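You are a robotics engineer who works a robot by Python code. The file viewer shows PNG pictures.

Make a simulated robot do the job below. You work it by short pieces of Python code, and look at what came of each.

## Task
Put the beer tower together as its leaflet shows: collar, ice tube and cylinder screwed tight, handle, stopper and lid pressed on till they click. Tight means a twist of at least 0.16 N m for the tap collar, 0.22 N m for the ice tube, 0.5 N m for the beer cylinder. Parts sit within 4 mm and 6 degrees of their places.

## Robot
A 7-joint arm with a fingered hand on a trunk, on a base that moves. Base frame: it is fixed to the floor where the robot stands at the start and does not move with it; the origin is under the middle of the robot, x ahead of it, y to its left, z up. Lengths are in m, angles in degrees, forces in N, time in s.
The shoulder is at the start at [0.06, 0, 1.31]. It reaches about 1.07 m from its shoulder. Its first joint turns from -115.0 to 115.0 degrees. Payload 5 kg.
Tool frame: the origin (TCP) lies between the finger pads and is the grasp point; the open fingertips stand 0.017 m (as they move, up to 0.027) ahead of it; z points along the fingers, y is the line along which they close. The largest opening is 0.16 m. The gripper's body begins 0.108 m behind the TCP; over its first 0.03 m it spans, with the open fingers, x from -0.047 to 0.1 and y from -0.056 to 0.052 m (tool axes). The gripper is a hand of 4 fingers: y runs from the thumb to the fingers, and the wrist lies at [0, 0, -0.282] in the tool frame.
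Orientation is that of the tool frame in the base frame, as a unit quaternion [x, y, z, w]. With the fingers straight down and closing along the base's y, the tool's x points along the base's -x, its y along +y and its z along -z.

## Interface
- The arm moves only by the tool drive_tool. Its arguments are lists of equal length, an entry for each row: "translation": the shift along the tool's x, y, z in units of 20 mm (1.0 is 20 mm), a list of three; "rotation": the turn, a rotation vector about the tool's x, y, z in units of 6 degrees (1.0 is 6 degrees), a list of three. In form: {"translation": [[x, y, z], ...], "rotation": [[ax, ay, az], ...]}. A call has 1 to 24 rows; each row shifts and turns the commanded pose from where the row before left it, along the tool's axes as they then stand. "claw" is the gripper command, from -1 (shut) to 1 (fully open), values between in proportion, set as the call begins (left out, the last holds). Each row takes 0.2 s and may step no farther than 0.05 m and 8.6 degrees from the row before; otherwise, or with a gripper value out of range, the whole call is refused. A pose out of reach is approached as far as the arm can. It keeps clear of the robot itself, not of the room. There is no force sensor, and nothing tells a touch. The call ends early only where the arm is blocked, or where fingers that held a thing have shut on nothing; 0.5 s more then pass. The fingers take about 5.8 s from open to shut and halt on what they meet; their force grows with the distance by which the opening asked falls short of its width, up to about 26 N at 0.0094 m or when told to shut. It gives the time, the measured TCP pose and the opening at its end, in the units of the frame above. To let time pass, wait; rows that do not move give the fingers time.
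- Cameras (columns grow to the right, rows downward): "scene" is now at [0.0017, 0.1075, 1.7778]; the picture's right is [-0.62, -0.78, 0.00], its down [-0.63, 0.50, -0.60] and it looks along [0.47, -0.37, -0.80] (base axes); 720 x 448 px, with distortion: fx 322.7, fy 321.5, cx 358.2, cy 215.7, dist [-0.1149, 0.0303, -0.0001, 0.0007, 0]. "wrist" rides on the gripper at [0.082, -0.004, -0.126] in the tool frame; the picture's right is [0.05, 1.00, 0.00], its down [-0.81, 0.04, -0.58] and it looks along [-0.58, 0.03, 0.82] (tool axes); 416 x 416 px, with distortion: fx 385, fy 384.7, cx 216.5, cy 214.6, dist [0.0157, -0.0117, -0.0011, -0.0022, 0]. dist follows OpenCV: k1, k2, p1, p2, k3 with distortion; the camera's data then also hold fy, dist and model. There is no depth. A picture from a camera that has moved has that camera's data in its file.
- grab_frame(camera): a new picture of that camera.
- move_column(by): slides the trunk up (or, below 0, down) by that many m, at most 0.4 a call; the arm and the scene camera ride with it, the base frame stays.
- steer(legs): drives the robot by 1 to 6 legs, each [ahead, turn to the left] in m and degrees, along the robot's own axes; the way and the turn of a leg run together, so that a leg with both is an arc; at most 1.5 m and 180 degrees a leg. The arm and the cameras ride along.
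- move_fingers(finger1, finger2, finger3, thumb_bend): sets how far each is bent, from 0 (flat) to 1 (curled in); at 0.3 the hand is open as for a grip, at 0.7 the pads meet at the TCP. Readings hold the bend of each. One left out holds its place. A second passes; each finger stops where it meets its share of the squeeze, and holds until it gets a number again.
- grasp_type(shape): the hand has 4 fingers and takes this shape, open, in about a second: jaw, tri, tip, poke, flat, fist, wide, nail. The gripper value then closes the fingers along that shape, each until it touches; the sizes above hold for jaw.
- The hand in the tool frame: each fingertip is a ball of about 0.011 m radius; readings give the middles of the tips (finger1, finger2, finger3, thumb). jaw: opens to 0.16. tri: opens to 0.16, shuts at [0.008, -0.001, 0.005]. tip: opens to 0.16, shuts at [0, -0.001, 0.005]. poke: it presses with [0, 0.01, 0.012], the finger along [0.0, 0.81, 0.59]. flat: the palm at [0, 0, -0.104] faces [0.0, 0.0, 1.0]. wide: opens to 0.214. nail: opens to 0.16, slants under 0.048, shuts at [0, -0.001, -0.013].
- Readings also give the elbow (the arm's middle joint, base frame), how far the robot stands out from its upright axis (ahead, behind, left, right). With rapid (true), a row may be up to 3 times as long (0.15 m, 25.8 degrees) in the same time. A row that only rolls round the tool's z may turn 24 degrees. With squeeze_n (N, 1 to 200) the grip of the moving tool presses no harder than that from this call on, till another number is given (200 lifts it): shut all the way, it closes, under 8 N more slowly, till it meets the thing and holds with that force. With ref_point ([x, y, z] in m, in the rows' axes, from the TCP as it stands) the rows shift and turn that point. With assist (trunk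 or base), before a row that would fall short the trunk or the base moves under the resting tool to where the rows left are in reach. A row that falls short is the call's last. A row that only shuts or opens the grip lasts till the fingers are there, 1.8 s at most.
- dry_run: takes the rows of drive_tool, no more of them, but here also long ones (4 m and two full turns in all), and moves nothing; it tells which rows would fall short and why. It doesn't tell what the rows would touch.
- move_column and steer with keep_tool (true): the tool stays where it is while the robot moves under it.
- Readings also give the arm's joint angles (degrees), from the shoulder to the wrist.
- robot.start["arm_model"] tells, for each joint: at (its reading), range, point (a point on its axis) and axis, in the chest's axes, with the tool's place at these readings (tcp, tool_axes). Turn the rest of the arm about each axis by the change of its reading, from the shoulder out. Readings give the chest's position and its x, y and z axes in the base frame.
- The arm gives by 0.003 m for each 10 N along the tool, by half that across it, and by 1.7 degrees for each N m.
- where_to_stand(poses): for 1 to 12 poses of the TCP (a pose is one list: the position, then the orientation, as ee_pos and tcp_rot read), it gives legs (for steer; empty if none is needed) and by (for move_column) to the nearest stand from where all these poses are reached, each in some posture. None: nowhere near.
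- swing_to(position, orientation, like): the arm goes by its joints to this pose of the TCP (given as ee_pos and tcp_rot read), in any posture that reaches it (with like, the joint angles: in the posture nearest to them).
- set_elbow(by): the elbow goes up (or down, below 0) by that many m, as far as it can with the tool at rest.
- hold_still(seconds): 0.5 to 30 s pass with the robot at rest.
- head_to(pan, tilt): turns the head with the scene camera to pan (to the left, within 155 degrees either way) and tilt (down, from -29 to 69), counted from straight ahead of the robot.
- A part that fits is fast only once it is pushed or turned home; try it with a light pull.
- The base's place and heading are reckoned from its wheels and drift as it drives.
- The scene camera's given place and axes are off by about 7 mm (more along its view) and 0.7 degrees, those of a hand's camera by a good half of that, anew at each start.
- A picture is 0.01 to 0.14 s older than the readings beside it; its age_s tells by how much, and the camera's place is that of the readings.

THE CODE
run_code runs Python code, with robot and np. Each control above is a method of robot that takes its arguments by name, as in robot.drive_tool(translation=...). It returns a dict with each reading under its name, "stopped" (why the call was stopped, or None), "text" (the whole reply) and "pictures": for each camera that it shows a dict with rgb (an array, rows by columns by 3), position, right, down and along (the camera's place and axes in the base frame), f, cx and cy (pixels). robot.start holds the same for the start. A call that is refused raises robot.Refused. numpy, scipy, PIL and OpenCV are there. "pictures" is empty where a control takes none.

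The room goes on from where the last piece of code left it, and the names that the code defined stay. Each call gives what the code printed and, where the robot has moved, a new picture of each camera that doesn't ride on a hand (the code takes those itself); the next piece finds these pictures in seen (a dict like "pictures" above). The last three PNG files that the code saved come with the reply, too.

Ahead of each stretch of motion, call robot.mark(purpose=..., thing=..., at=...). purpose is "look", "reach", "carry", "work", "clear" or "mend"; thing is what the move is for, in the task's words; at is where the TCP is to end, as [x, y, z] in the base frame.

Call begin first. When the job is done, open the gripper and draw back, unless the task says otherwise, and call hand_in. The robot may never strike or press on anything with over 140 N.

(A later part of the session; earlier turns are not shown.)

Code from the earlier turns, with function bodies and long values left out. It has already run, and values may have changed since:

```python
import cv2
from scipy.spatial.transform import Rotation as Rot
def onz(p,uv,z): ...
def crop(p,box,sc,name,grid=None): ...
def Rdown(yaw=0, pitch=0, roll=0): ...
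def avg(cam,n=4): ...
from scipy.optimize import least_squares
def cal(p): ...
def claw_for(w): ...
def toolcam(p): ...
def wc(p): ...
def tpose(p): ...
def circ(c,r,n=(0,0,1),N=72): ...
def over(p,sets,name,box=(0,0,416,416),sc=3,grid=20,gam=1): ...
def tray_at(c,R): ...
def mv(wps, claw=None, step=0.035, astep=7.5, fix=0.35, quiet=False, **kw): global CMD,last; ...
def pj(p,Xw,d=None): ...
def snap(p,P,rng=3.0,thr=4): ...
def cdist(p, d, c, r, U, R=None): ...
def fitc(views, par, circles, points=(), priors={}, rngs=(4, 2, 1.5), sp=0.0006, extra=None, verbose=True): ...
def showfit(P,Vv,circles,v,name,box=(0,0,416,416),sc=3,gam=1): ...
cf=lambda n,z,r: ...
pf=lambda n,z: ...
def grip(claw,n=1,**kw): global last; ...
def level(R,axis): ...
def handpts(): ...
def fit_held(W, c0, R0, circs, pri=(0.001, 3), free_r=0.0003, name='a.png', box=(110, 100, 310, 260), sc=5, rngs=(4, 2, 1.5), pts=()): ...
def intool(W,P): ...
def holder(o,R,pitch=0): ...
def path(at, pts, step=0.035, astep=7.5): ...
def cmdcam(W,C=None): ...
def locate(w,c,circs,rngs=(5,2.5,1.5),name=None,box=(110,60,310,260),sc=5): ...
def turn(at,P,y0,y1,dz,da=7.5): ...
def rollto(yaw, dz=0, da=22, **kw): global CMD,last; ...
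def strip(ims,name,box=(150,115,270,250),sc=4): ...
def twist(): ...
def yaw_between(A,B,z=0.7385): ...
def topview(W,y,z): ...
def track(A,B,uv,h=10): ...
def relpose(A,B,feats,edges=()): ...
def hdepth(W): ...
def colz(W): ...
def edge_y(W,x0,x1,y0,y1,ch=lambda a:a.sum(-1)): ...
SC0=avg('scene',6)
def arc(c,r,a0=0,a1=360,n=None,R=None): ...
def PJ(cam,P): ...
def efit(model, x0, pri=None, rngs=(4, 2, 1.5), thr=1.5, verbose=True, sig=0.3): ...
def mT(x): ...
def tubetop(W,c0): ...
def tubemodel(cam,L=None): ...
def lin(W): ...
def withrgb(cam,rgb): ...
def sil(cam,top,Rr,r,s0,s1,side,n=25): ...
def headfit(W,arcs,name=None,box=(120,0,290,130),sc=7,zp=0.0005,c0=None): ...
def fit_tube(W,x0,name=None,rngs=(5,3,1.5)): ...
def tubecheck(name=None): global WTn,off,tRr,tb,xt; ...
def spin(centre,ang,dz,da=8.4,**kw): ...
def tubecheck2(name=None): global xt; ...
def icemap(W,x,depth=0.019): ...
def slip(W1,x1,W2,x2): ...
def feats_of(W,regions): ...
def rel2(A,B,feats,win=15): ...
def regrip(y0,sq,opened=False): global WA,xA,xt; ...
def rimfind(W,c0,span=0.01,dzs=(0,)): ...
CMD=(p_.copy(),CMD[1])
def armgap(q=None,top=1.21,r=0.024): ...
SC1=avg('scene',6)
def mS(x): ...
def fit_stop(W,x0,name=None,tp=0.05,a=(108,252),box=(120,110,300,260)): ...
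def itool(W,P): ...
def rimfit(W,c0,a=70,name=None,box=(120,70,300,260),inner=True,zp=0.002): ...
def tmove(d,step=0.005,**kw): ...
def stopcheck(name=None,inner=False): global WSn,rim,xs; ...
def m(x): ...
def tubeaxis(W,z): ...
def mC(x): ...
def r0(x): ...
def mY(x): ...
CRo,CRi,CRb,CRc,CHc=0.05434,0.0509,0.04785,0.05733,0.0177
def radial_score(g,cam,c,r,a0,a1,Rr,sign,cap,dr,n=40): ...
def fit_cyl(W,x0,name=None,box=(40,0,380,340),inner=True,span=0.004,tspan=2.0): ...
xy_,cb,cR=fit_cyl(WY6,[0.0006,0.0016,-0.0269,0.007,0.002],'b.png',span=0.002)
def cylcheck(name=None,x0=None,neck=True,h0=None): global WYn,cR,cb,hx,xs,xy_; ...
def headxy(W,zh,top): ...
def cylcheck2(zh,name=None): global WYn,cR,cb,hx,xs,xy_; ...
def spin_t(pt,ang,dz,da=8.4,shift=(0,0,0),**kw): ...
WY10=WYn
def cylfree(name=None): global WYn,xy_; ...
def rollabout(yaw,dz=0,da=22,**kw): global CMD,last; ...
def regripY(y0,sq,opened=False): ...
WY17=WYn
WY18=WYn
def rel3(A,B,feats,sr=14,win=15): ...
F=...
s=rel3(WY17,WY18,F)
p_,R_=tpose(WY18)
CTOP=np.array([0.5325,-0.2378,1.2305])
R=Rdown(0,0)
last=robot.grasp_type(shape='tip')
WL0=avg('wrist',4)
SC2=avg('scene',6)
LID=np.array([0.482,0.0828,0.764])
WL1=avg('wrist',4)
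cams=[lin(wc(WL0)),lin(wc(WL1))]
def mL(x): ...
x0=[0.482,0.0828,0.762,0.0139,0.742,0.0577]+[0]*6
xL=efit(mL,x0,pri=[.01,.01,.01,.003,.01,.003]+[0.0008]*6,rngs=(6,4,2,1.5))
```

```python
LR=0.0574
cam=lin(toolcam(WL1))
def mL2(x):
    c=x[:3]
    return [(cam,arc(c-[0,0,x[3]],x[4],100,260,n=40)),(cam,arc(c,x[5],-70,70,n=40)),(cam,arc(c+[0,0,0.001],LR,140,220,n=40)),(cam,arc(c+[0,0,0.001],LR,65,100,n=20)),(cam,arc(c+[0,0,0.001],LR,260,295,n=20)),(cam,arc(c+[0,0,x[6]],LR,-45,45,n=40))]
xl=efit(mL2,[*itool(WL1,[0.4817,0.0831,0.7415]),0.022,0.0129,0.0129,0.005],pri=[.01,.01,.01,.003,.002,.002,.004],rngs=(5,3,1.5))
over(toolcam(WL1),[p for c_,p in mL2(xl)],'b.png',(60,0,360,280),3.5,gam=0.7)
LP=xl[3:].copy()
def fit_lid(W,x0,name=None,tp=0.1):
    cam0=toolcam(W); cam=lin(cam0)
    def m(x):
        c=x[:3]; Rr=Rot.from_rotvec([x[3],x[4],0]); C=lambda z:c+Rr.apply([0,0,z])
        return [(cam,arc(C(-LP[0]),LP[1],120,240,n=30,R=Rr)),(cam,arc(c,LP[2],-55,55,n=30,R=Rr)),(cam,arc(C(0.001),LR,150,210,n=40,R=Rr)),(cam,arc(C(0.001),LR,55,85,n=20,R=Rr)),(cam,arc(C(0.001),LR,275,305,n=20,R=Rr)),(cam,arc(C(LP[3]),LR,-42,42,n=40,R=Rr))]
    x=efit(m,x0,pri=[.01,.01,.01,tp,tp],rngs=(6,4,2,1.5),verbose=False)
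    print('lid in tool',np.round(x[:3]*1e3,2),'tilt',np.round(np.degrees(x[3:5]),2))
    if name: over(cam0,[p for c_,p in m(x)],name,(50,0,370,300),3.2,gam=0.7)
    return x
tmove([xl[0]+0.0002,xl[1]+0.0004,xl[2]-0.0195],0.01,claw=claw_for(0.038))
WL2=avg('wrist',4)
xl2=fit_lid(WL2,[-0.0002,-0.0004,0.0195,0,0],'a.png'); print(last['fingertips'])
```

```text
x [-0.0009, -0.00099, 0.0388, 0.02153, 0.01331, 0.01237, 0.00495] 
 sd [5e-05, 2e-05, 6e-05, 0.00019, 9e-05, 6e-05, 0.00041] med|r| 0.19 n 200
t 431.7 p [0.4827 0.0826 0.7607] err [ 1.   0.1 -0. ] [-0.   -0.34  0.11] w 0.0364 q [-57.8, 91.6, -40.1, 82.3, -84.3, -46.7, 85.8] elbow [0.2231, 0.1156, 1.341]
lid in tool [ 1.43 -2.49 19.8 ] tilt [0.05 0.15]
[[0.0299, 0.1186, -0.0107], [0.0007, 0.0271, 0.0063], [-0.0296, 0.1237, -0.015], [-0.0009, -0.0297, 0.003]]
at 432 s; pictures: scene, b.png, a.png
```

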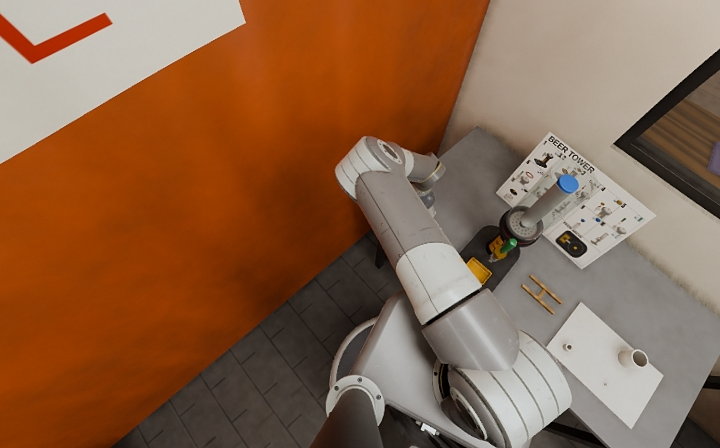

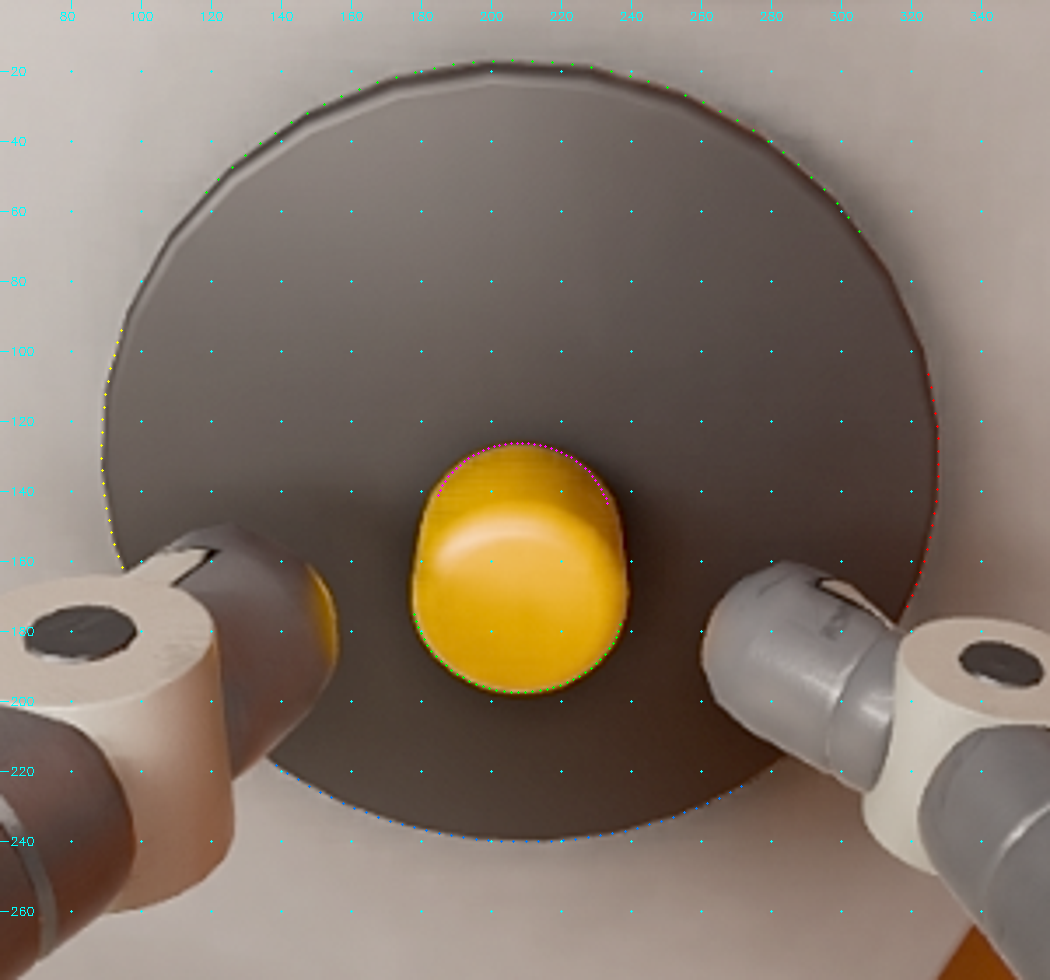

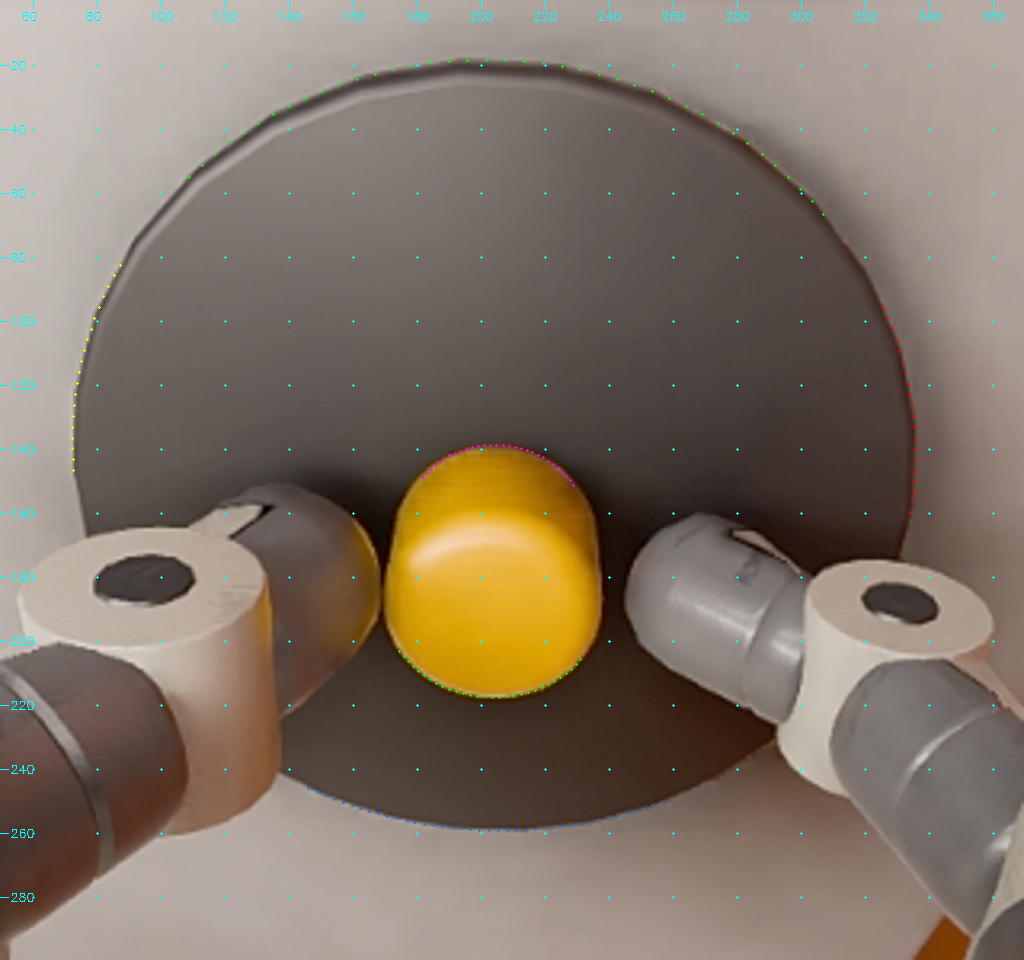

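```python
tmove([0.0011,-0.0016,0.0012])
grip(-1,2,squeeze_n=18)
robot.mark(purpose="carry",thing="lid",at=[float(v) for v in CTOP+[0,0,0.024]])
mv([(CMD[0]+[0,0,0.008],R,0.008),(CMD[0]+[0,0,0.05],R,0.025)],fix=0)
WL3=avg('wrist',4)
xl3=fit_lid(WL3,[0,-0.0002,0.0186,0,0],'a.png'); print(last['fingertips'])
```

```text
t 432.3 p [0.4831 0.0803 0.7591] err [ 2.5 -0.6 -0.4] [-0.   -0.46  0.  ] w 0.0381 q [-58.4, 92.1, -40.9, 82.6, -82.8, -47.3, 85.4] elbow [0.2198, 0.1185, 1.3392]
t 434.0 None w 0.0234 [[0.0294, 0.107, -0.0026], [0.0, 0.0204, 0.006], [-0.03, 0.106, -0.0021], [0.0005, -0.0236, 0.0037]] [0.4832, 0.0801, 0.7589]
t 435.1 p [0.4811 0.0808 0.8089] err [ 0.5 -0.1 -0.6] [-0.11  0.    0.11] w 0.0234 q [-59.9, 86.0, -42.2, 88.4, -84.7, -49.4, 85.5] elbow [0.2126, 0.1257, 1.3781]
lid in tool [ 0.6  -1.06 18.29] tilt [0.81 0.21]
[[0.03, 0.0946, 0.0048], [0.0, 0.0204, 0.006], [-0.0294, 0.094, 0.0044], [0.0005, -0.0236, 0.0037]]
at 435 s; pictures: scene, a.png
```

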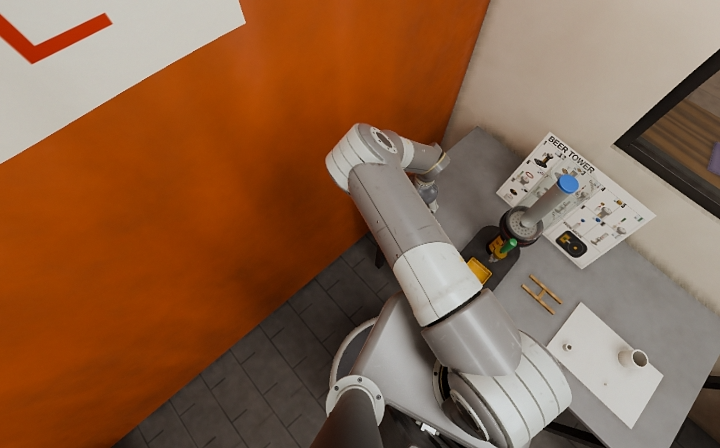

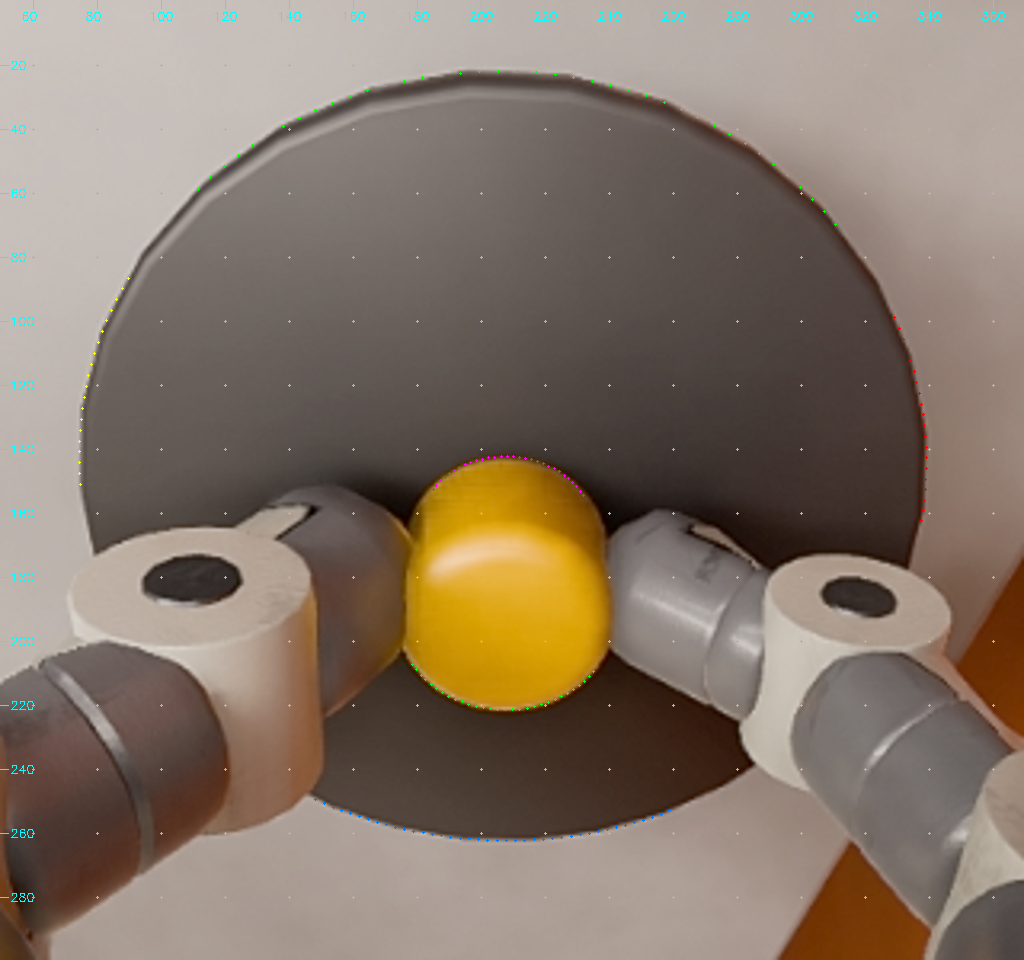

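```python
lR=Rot.from_rotvec([xl3[3]-np.radians(0.15),xl3[4]-np.radians(0.1),0])
atL=holder(xl3[:3]+lR.apply([0,0,0.017]),lR*Rdown(0,0).inv(),0)
CTOP=np.array([0.533,-0.2374,1.2303])
P0=CMD[0]+CMD[1].apply(xl3[:3]+[0,0,0.017])
wps=path(atL,[(P0,0),(np.array([0.488,0.06,1.06]),0),(np.array([0.502,-0.01,1.22]),0),(np.array([0.518,-0.11,1.275]),0),(np.array([0.529,-0.2,1.27]),0)],0.044,7.5)+[atL(CTOP+[0,0,0.026],0,0.022)]
mv(wps,step=0.047)
WL4=avg('wrist',6)
xl4=fit_lid(WL4,xl3)
c=CMD[1].inv().apply(CTOP-CMD[0])
over(toolcam(WL4),[arc(c,CRo),arc(c,CRi)],'a.png',(90,0,330,110),5,gam=0.8)
crop(WL4,(0,0,416,416),2.5,'b.png',20)
```

```text
t 439.2 p [ 0.5341 -0.237   1.2898] err [ 0.5 -0.4 -1.8] [-0.08 -0.01  0.23] w 0.0231 q [-47.5, 38.9, -76.7, 104.4, -114.7, -83.9, 78.4] elbow [0.2092, -0.0419, 1.673]
lid in tool [ 0.57 -1.03 18.35] tilt [0.97 0.27]
at 439 s; pictures: scene, a.png, b.png
```

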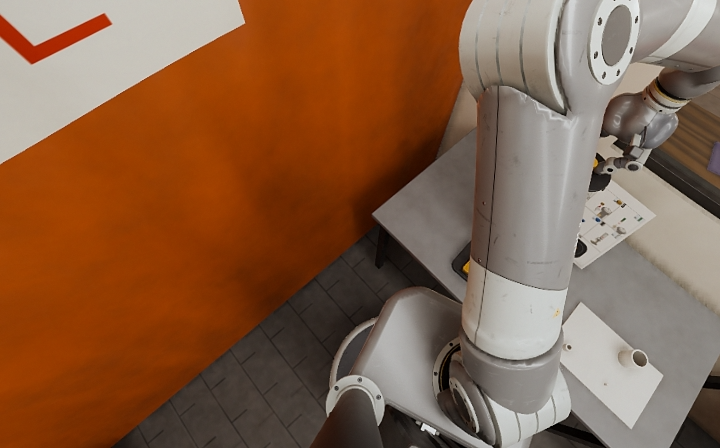

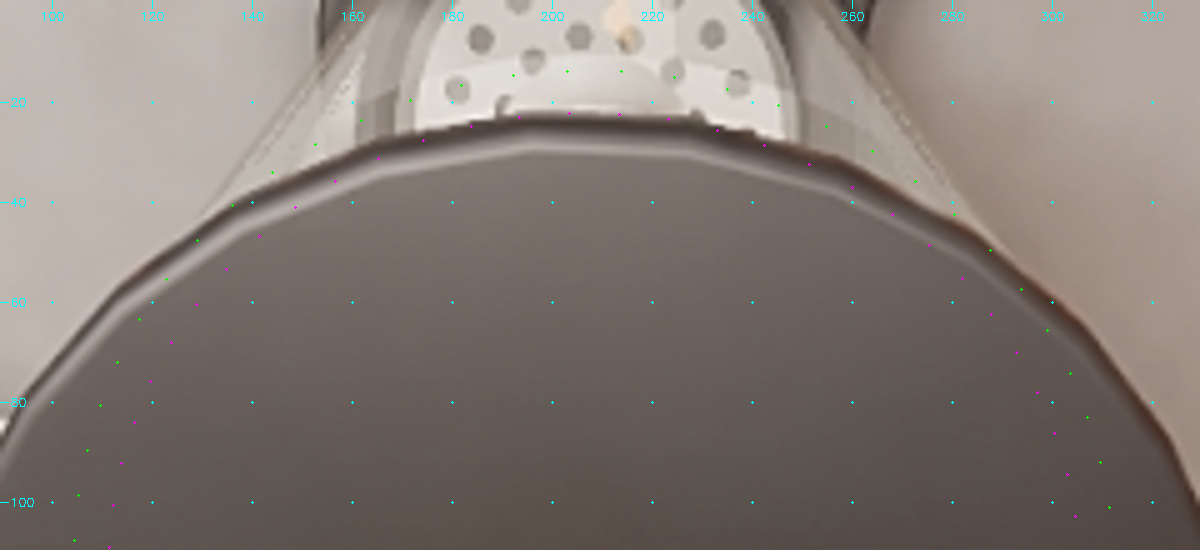

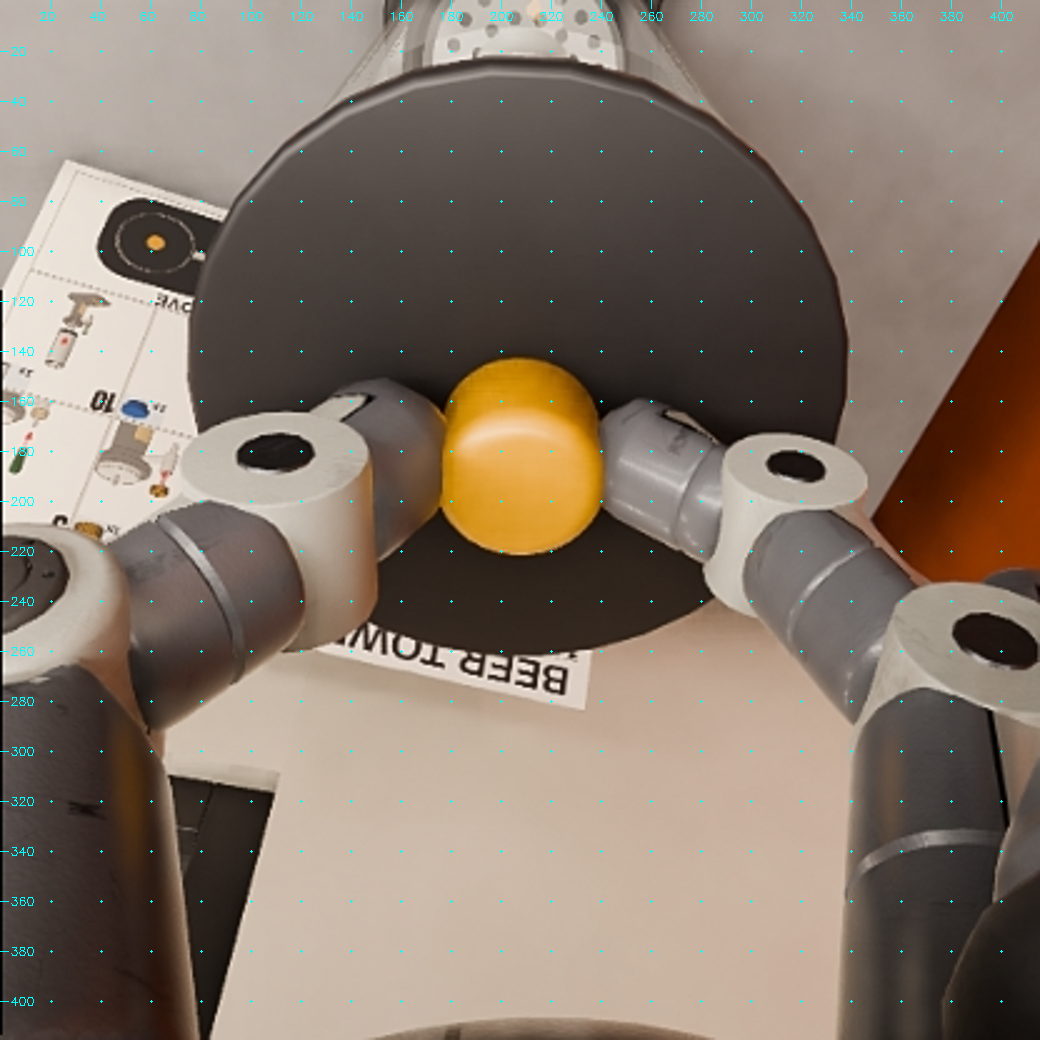

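```python
def crim(W,z,c0,name=None,arcs=True):
    cam0=toolcam(W); cam=lin(cam0); Rr=CMD[1].inv()*Rdown(0,0)*Rot.from_rotvec([0.003,-0.001,0])
    def m(x):
        c=np.r_[x,z]; o=[(cam,sil(cam,c,Rr,CRo,0.10,0.19,s_,30)) for s_ in (-1,1)]
        if arcs: o+=[(cam,arc(c,CRo,-38,38,R=Rr,n=80))]
        return o
    x=efit(m,c0,rngs=(2.5,1.5,1.2),thr=0.5,verbose=False)
    if name: over(cam0,[p for c_,p in m(x)],name,(120,0,300,70),7,gam=0.9)
    return np.r_[x,z]
for z in (0.0595,0.0613,0.0604):
    rc=crim(WL4,z,[0.002,-0.0019],'a.png'); print(rc*1e3)
pl=xl4[:3]+lR.apply([0,0,0.017]); print(pl*1e3, 'offset in base mm',CMD[1].apply(rc-pl)*1e3)
```

```text
[ 2.4324 -1.6129 59.5   ]
[ 2.2617 -1.6564 61.3   ]
[ 2.3549 -1.6071 60.4   ]
[ 0.6058 -1.2245 35.3456] offset in base mm [ -1.7014  -0.1043 -25.0604]
at 439 s; pictures: a.png
```

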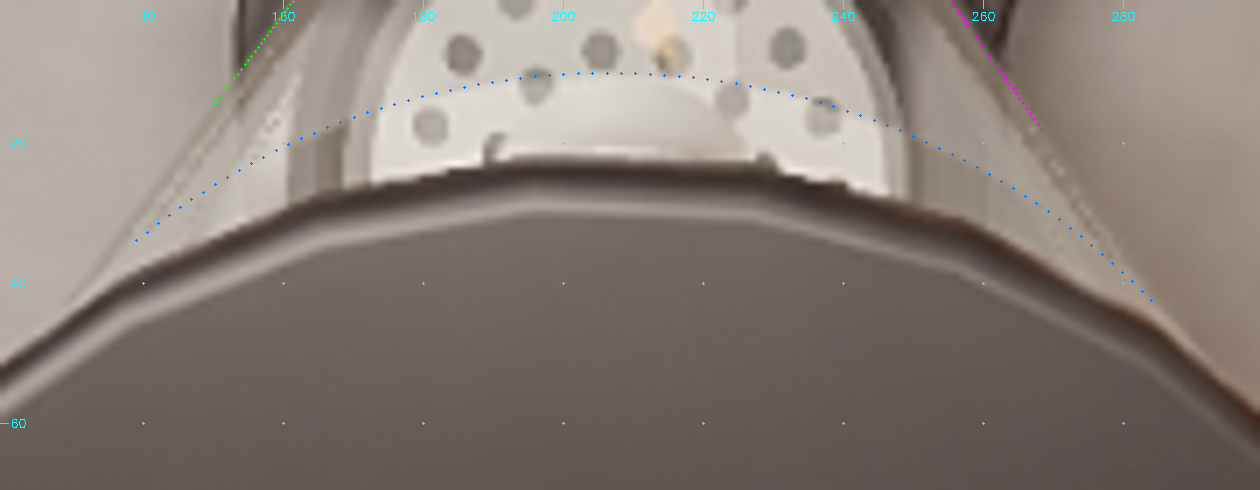

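```python
A_=np.array([0.76,-0.145,0.724]);B_=np.array([0.65,-0.55,0.724]);C_=np.array([0.91,-0.185,0.985]); nL=np.cross(B_-A_,C_-A_)
def leafz(cam,uv):
    O=np.asarray(cam['position']); d=onz(cam,uv,0.7)-O; return (O+d*((A_-O)@nL)/(d@nL))[2]
cw=wc(WL4)
FL=[(uv,leafz(cw,uv)) for uv,z in feats_of(WL4,[((15,60,68,205),0,14),((165,270,240,286),0,5)])]+feats_of(WL4,[((180,7,240,13),0.9645,4),((100,305,115,322),1.07,1)])
d=CMD[1].apply(rc-pl); D4=d.copy()
mv([(CMD[0]+[d[0],d[1],-0.015],CMD[1],0.008),(CMD[0]+[d[0],d[1],-0.0225],CMD[1],0.004)],fix=0)
WL5=avg('wrist',6); xl5=fit_lid(WL5,xl4)
rel3(WL4,WL5,FL,sr=16,win=13)
strip([WL4,WL5],'b.png',(0,0,416,416),2)
```

```text
t 440.4 p [ 0.5326 -0.2368  1.2691] err [0.5 0.  0.6] [-0.18 -0.01  0.18] w 0.0231 q [-47.1, 40.2, -75.7, 106.4, -113.9, -81.1, 76.0] elbow [0.2186, -0.036, 1.6722]
lid in tool [ 0.56 -1.04 18.34] tilt [1.02 0.27]
hand moved: rot deg [-0.118  0.033 -0.033] mm [ -2.13  -0.05 -21.06] n 15 res 0.065
at 440 s; pictures: scene, b.png
```

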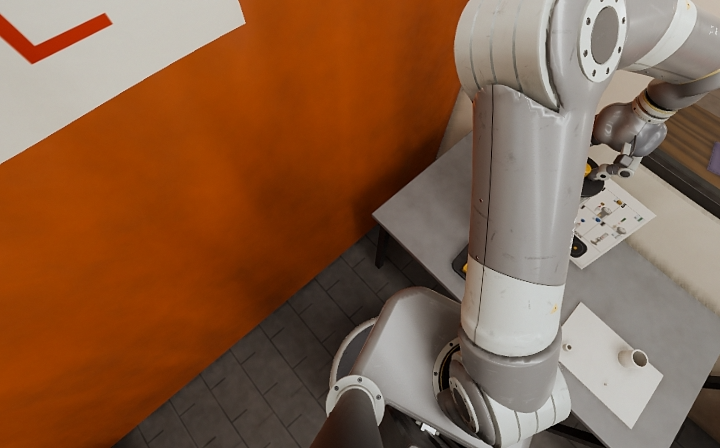

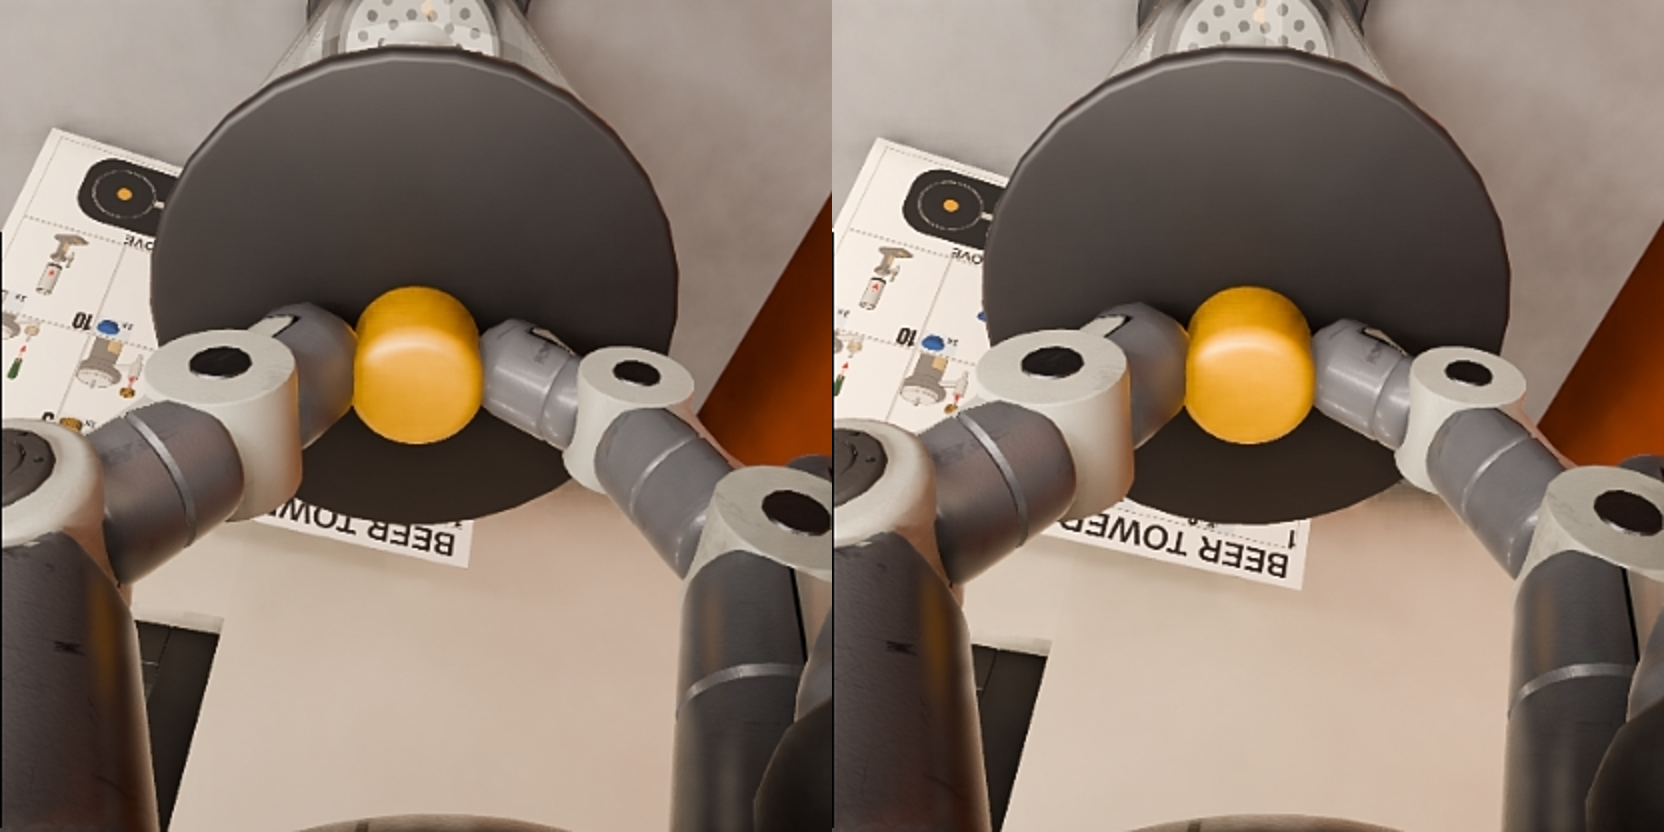

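```python
cw=wc(WL5)
FL=[(uv,leafz(cw,uv)) for uv,z in feats_of(WL5,[((12,60,66,210),0,16),((150,272,240,298),0,7)])]+feats_of(WL5,[((178,7,242,14),0.9645,5),((100,315,118,330),1.07,1)])
Z5=CMD[0].copy()
mv([(Z5+[0.0003,0,-0.009],CMD[1])],fix=0,step=0.0025)
WL6=avg('wrist',6); xl6=fit_lid(WL6,xl5)
rel3(WL5,WL6,FL,sr=12,win=13)
strip([WL5,WL6],'b.png',(0,0,416,416),2)
```

```text
t 441.6 p [ 0.5337 -0.2372  1.2626] err [ 1.3 -0.4  3.1] [-0.07 -0.12  0.07] w 0.0235 q [-46.6, 40.8, -75.0, 106.6, -113.4, -80.4, 75.3] elbow [0.2172, -0.0337, 1.6663]
lid in tool [ 1.53 -0.9  17.81] tilt [-1.37  4.46]
hand moved: rot deg [ 0.12  -0.004 -0.068] mm [ 1.42 -0.65 -6.69] n 23 res 0.045
at 442 s; pictures: scene, b.png
```

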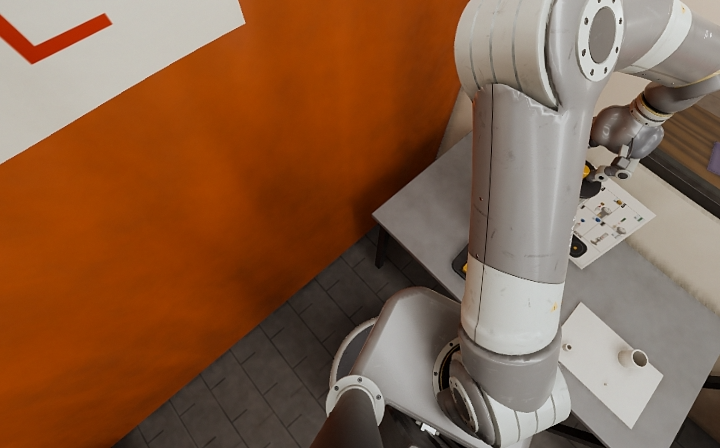

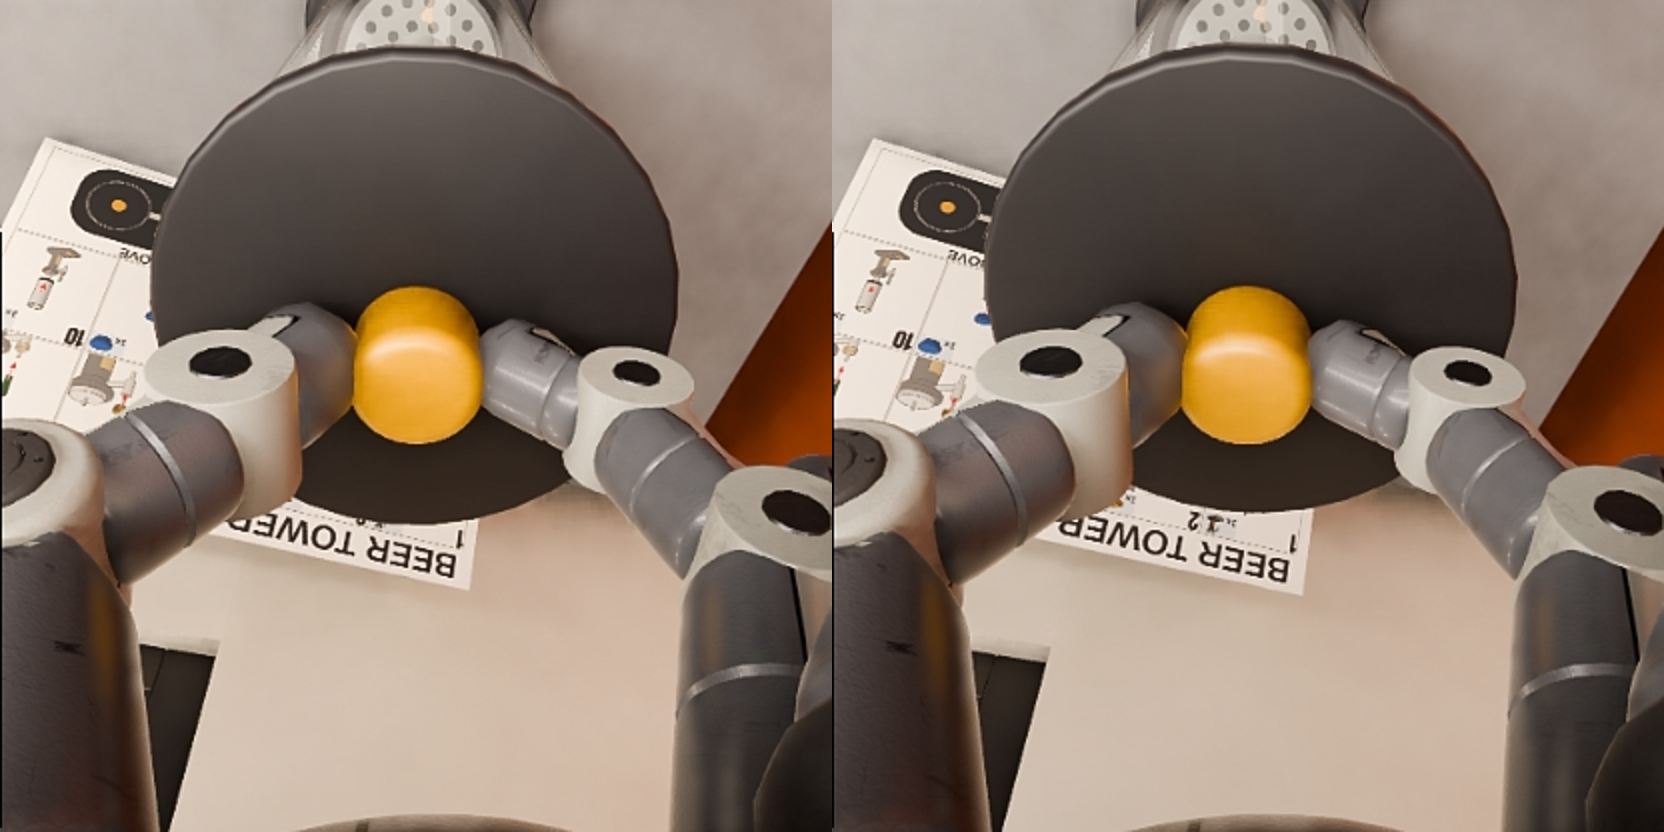

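```python
u=np.array([0.87,-0.5,0])
Z6=CMD[0].copy()
mv([(Z6+u*0.0018+[0,0,0.002],CMD[1]),(Z6+u*0.0036+[0,0,0.0018],CMD[1]),(Z6+u*0.0036+[0,0,0.0],CMD[1])],fix=0,step=0.003)
WL7=avg('wrist',6); xl7=fit_lid(WL7,xl6,'a.png')
rel3(WL5,WL7,FL,sr=12,win=13)
```

```text
t 442.5 p [ 0.533  -0.2378  1.2614] err [-2.5  0.8  1.9] [-0.18 -0.01  0.18] w 0.0233 q [-46.1, 41.0, -74.7, 106.4, -113.3, -80.4, 75.1] elbow [0.2186, -0.0359, 1.6635]
lid in tool [ 0.88 -0.97 18.13] tilt [-0.27  1.05]
hand moved: rot deg [0.046 0.078 0.085] mm [ 1.83 -1.1  -8.01] n 24 res 0.055
at 443 s; pictures: scene, a.png
```

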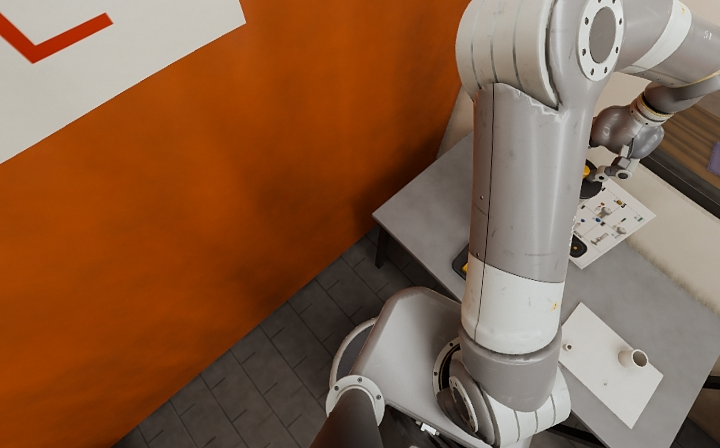

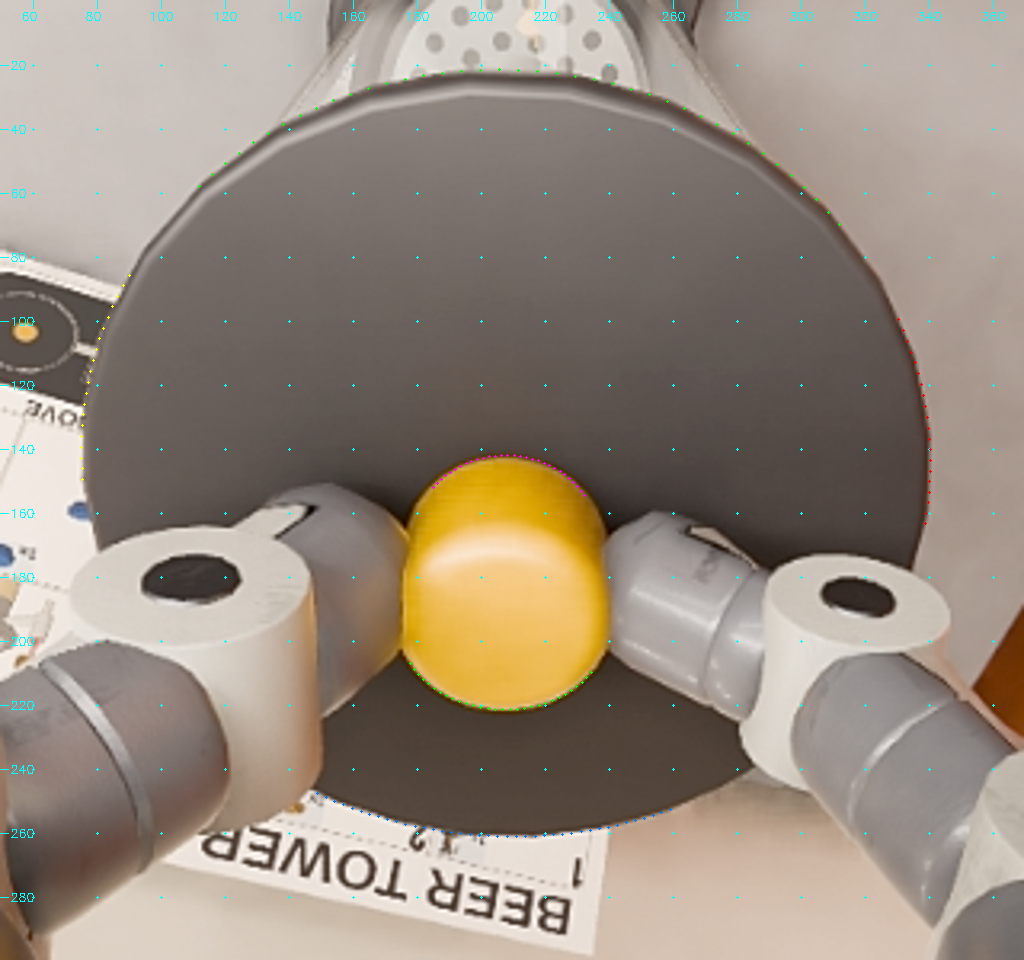

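```python
robot.mark(purpose="work",thing="lid",at=[float(v) for v in CMD[0]-[0,0,0.006]])
Z7=CMD[0]-u*0.0016
mv([(Z7-[0,0,0.001],CMD[1]),(Z7-[0,0,0.0105],CMD[1])],fix=0,step=0.0022,claw=-1,squeeze_n=25)
WL8=avg('wrist',6); xl8=fit_lid(WL8,xl7,'a.png')
rel3(WL5,WL8,FL,sr=14,win=13)
```

```text
t 444.1 p [ 0.5326 -0.239   1.2569] err [-1.5 -1.2  7.9] [ 0.05 -0.46 -0.05] w 0.0243 q [-46.2, 41.3, -74.5, 107.0, -113.0, -79.4, 74.4] elbow [0.2185, -0.035, 1.6644]
lid in tool [ 0.68 -0.57 16.96] tilt [0.72 0.41]
hand moved: rot deg [-0.003 -0.229 -0.038] mm [  0.7   -0.91 -13.21] n 23 res 0.045
at 444 s; pictures: scene, a.png
```

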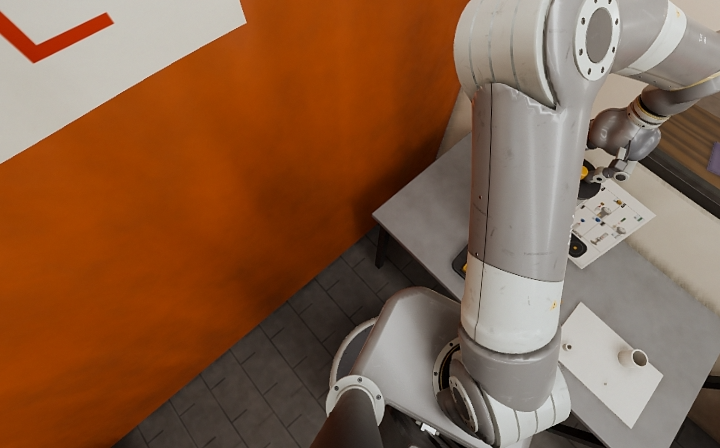

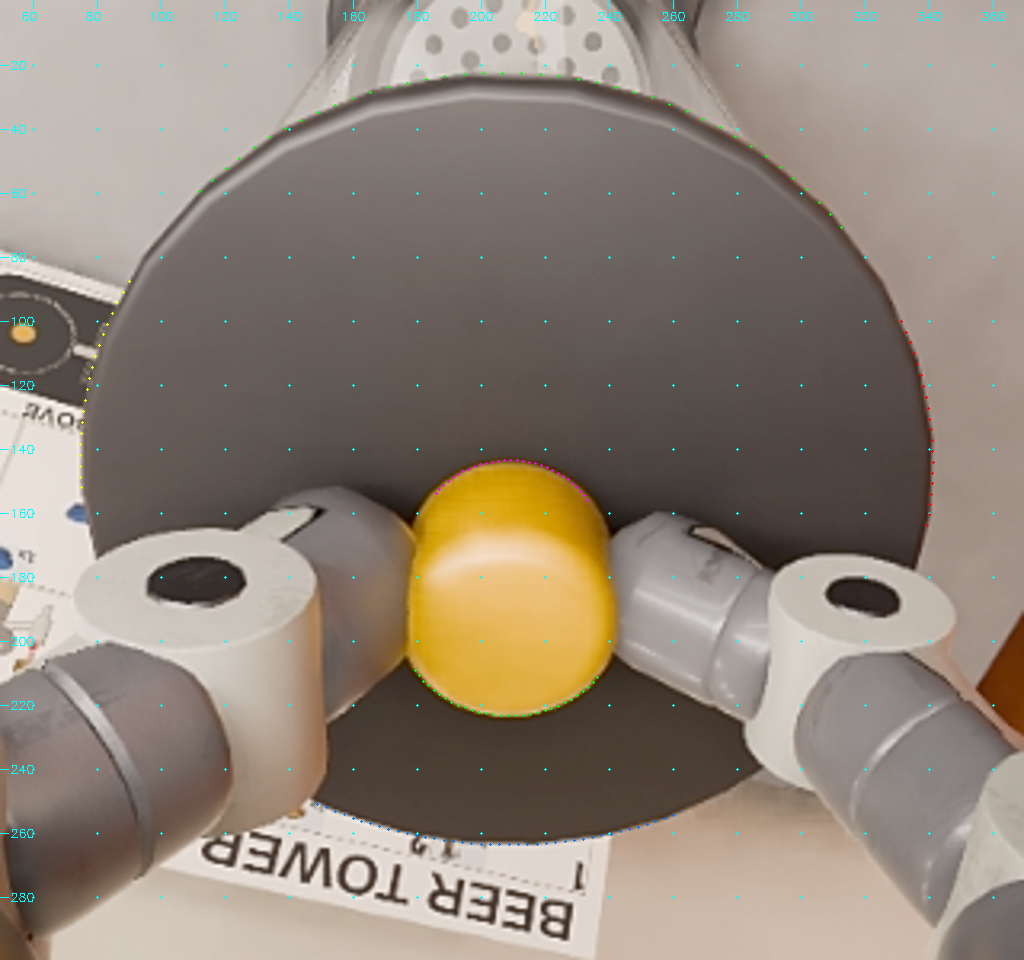

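```python
mv([(Z7-[0,0,0.0145],CMD[1])],fix=0,step=0.0021)
WL9=avg('wrist',6); xl9=fit_lid(WL9,xl8,'a.png')
cw=wc(WL8)
FL8=[(uv,leafz(cw,uv)) for uv,z in feats_of(WL8,[((12,60,66,205),0,16),((150,272,240,304),0,7)])]+feats_of(WL8,[((178,7,242,14),0.9645,5),((100,320,118,338),1.07,1)])
rel3(WL8,WL9,FL8,sr=10,win=13)
```

```text
t 444.9 p [ 0.5326 -0.2392  1.2565] err [-1.5 -1.4 11.5] [ 0.05 -0.58 -0.05] w 0.025 q [-46.2, 41.4, -74.5, 107.1, -112.9, -79.3, 74.3] elbow [0.2228, -0.0297, 1.6612]
lid in tool [ 0.71 -0.36 16.51] tilt [0.79 0.5 ]
hand moved: rot deg [-0.017 -0.055 -0.014] mm [ 0.1  -0.19 -0.34] n 29 res 0.034
at 445 s; pictures: scene, a.png
```

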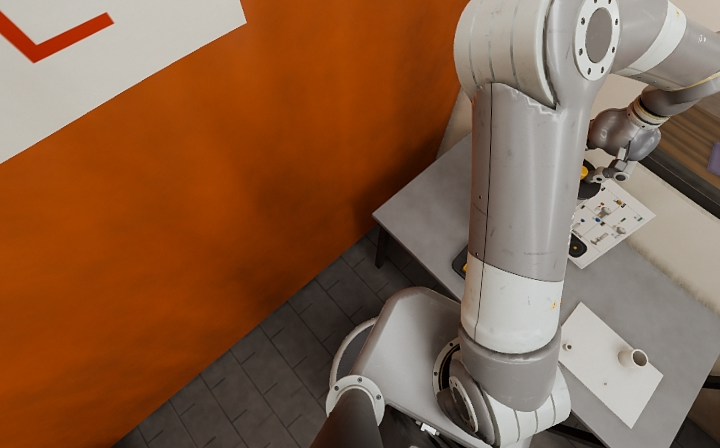

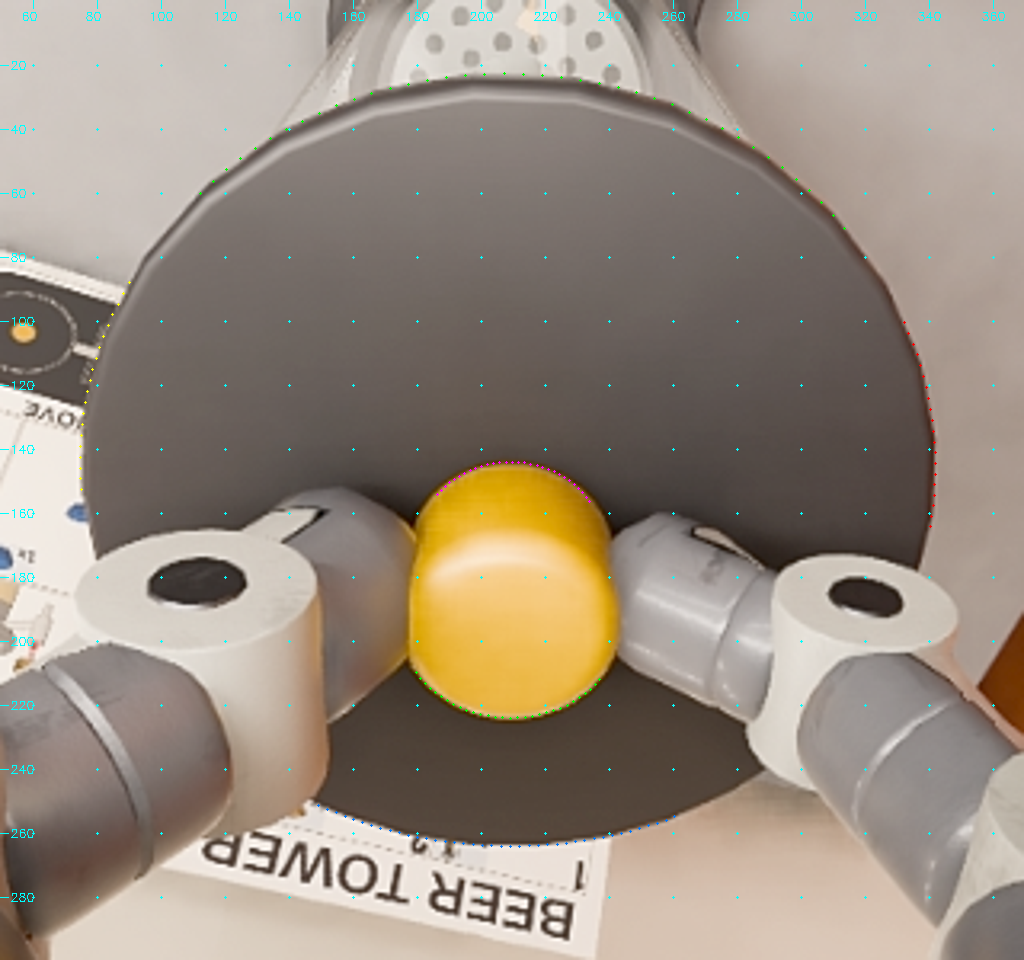

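```python
mv([(Z7-[0.0006,0,0.0002],CMD[1])],fix=0,step=0.0037)
WL10=avg('wrist',6); xl10=fit_lid(WL10,xl8,'a.png')
rel3(WL8,WL10,FL8,sr=10,win=13); rel3(WL5,WL10,FL,sr=14,win=13)
```

```text
t 446.0 p [ 0.5332 -0.2376  1.258 ] err [-0.3  0.2 -1.3] [ 0.05  0.11 -0.05] w 0.0241 q [-46.4, 41.1, -74.7, 106.9, -113.3, -80.0, 74.9] elbow [0.2188, -0.0316, 1.6648]
lid in tool [ 0.67 -0.94 18.15] tilt [0.73 0.02]
hand moved: rot deg [0.002 0.355 0.017] mm [0.11 0.51 0.89] n 27 res 0.027
hand moved: rot deg [ 0.011  0.156 -0.017] mm [  0.77  -0.45 -12.09] n 26 res 0.041
at 446 s; pictures: scene, a.png
```

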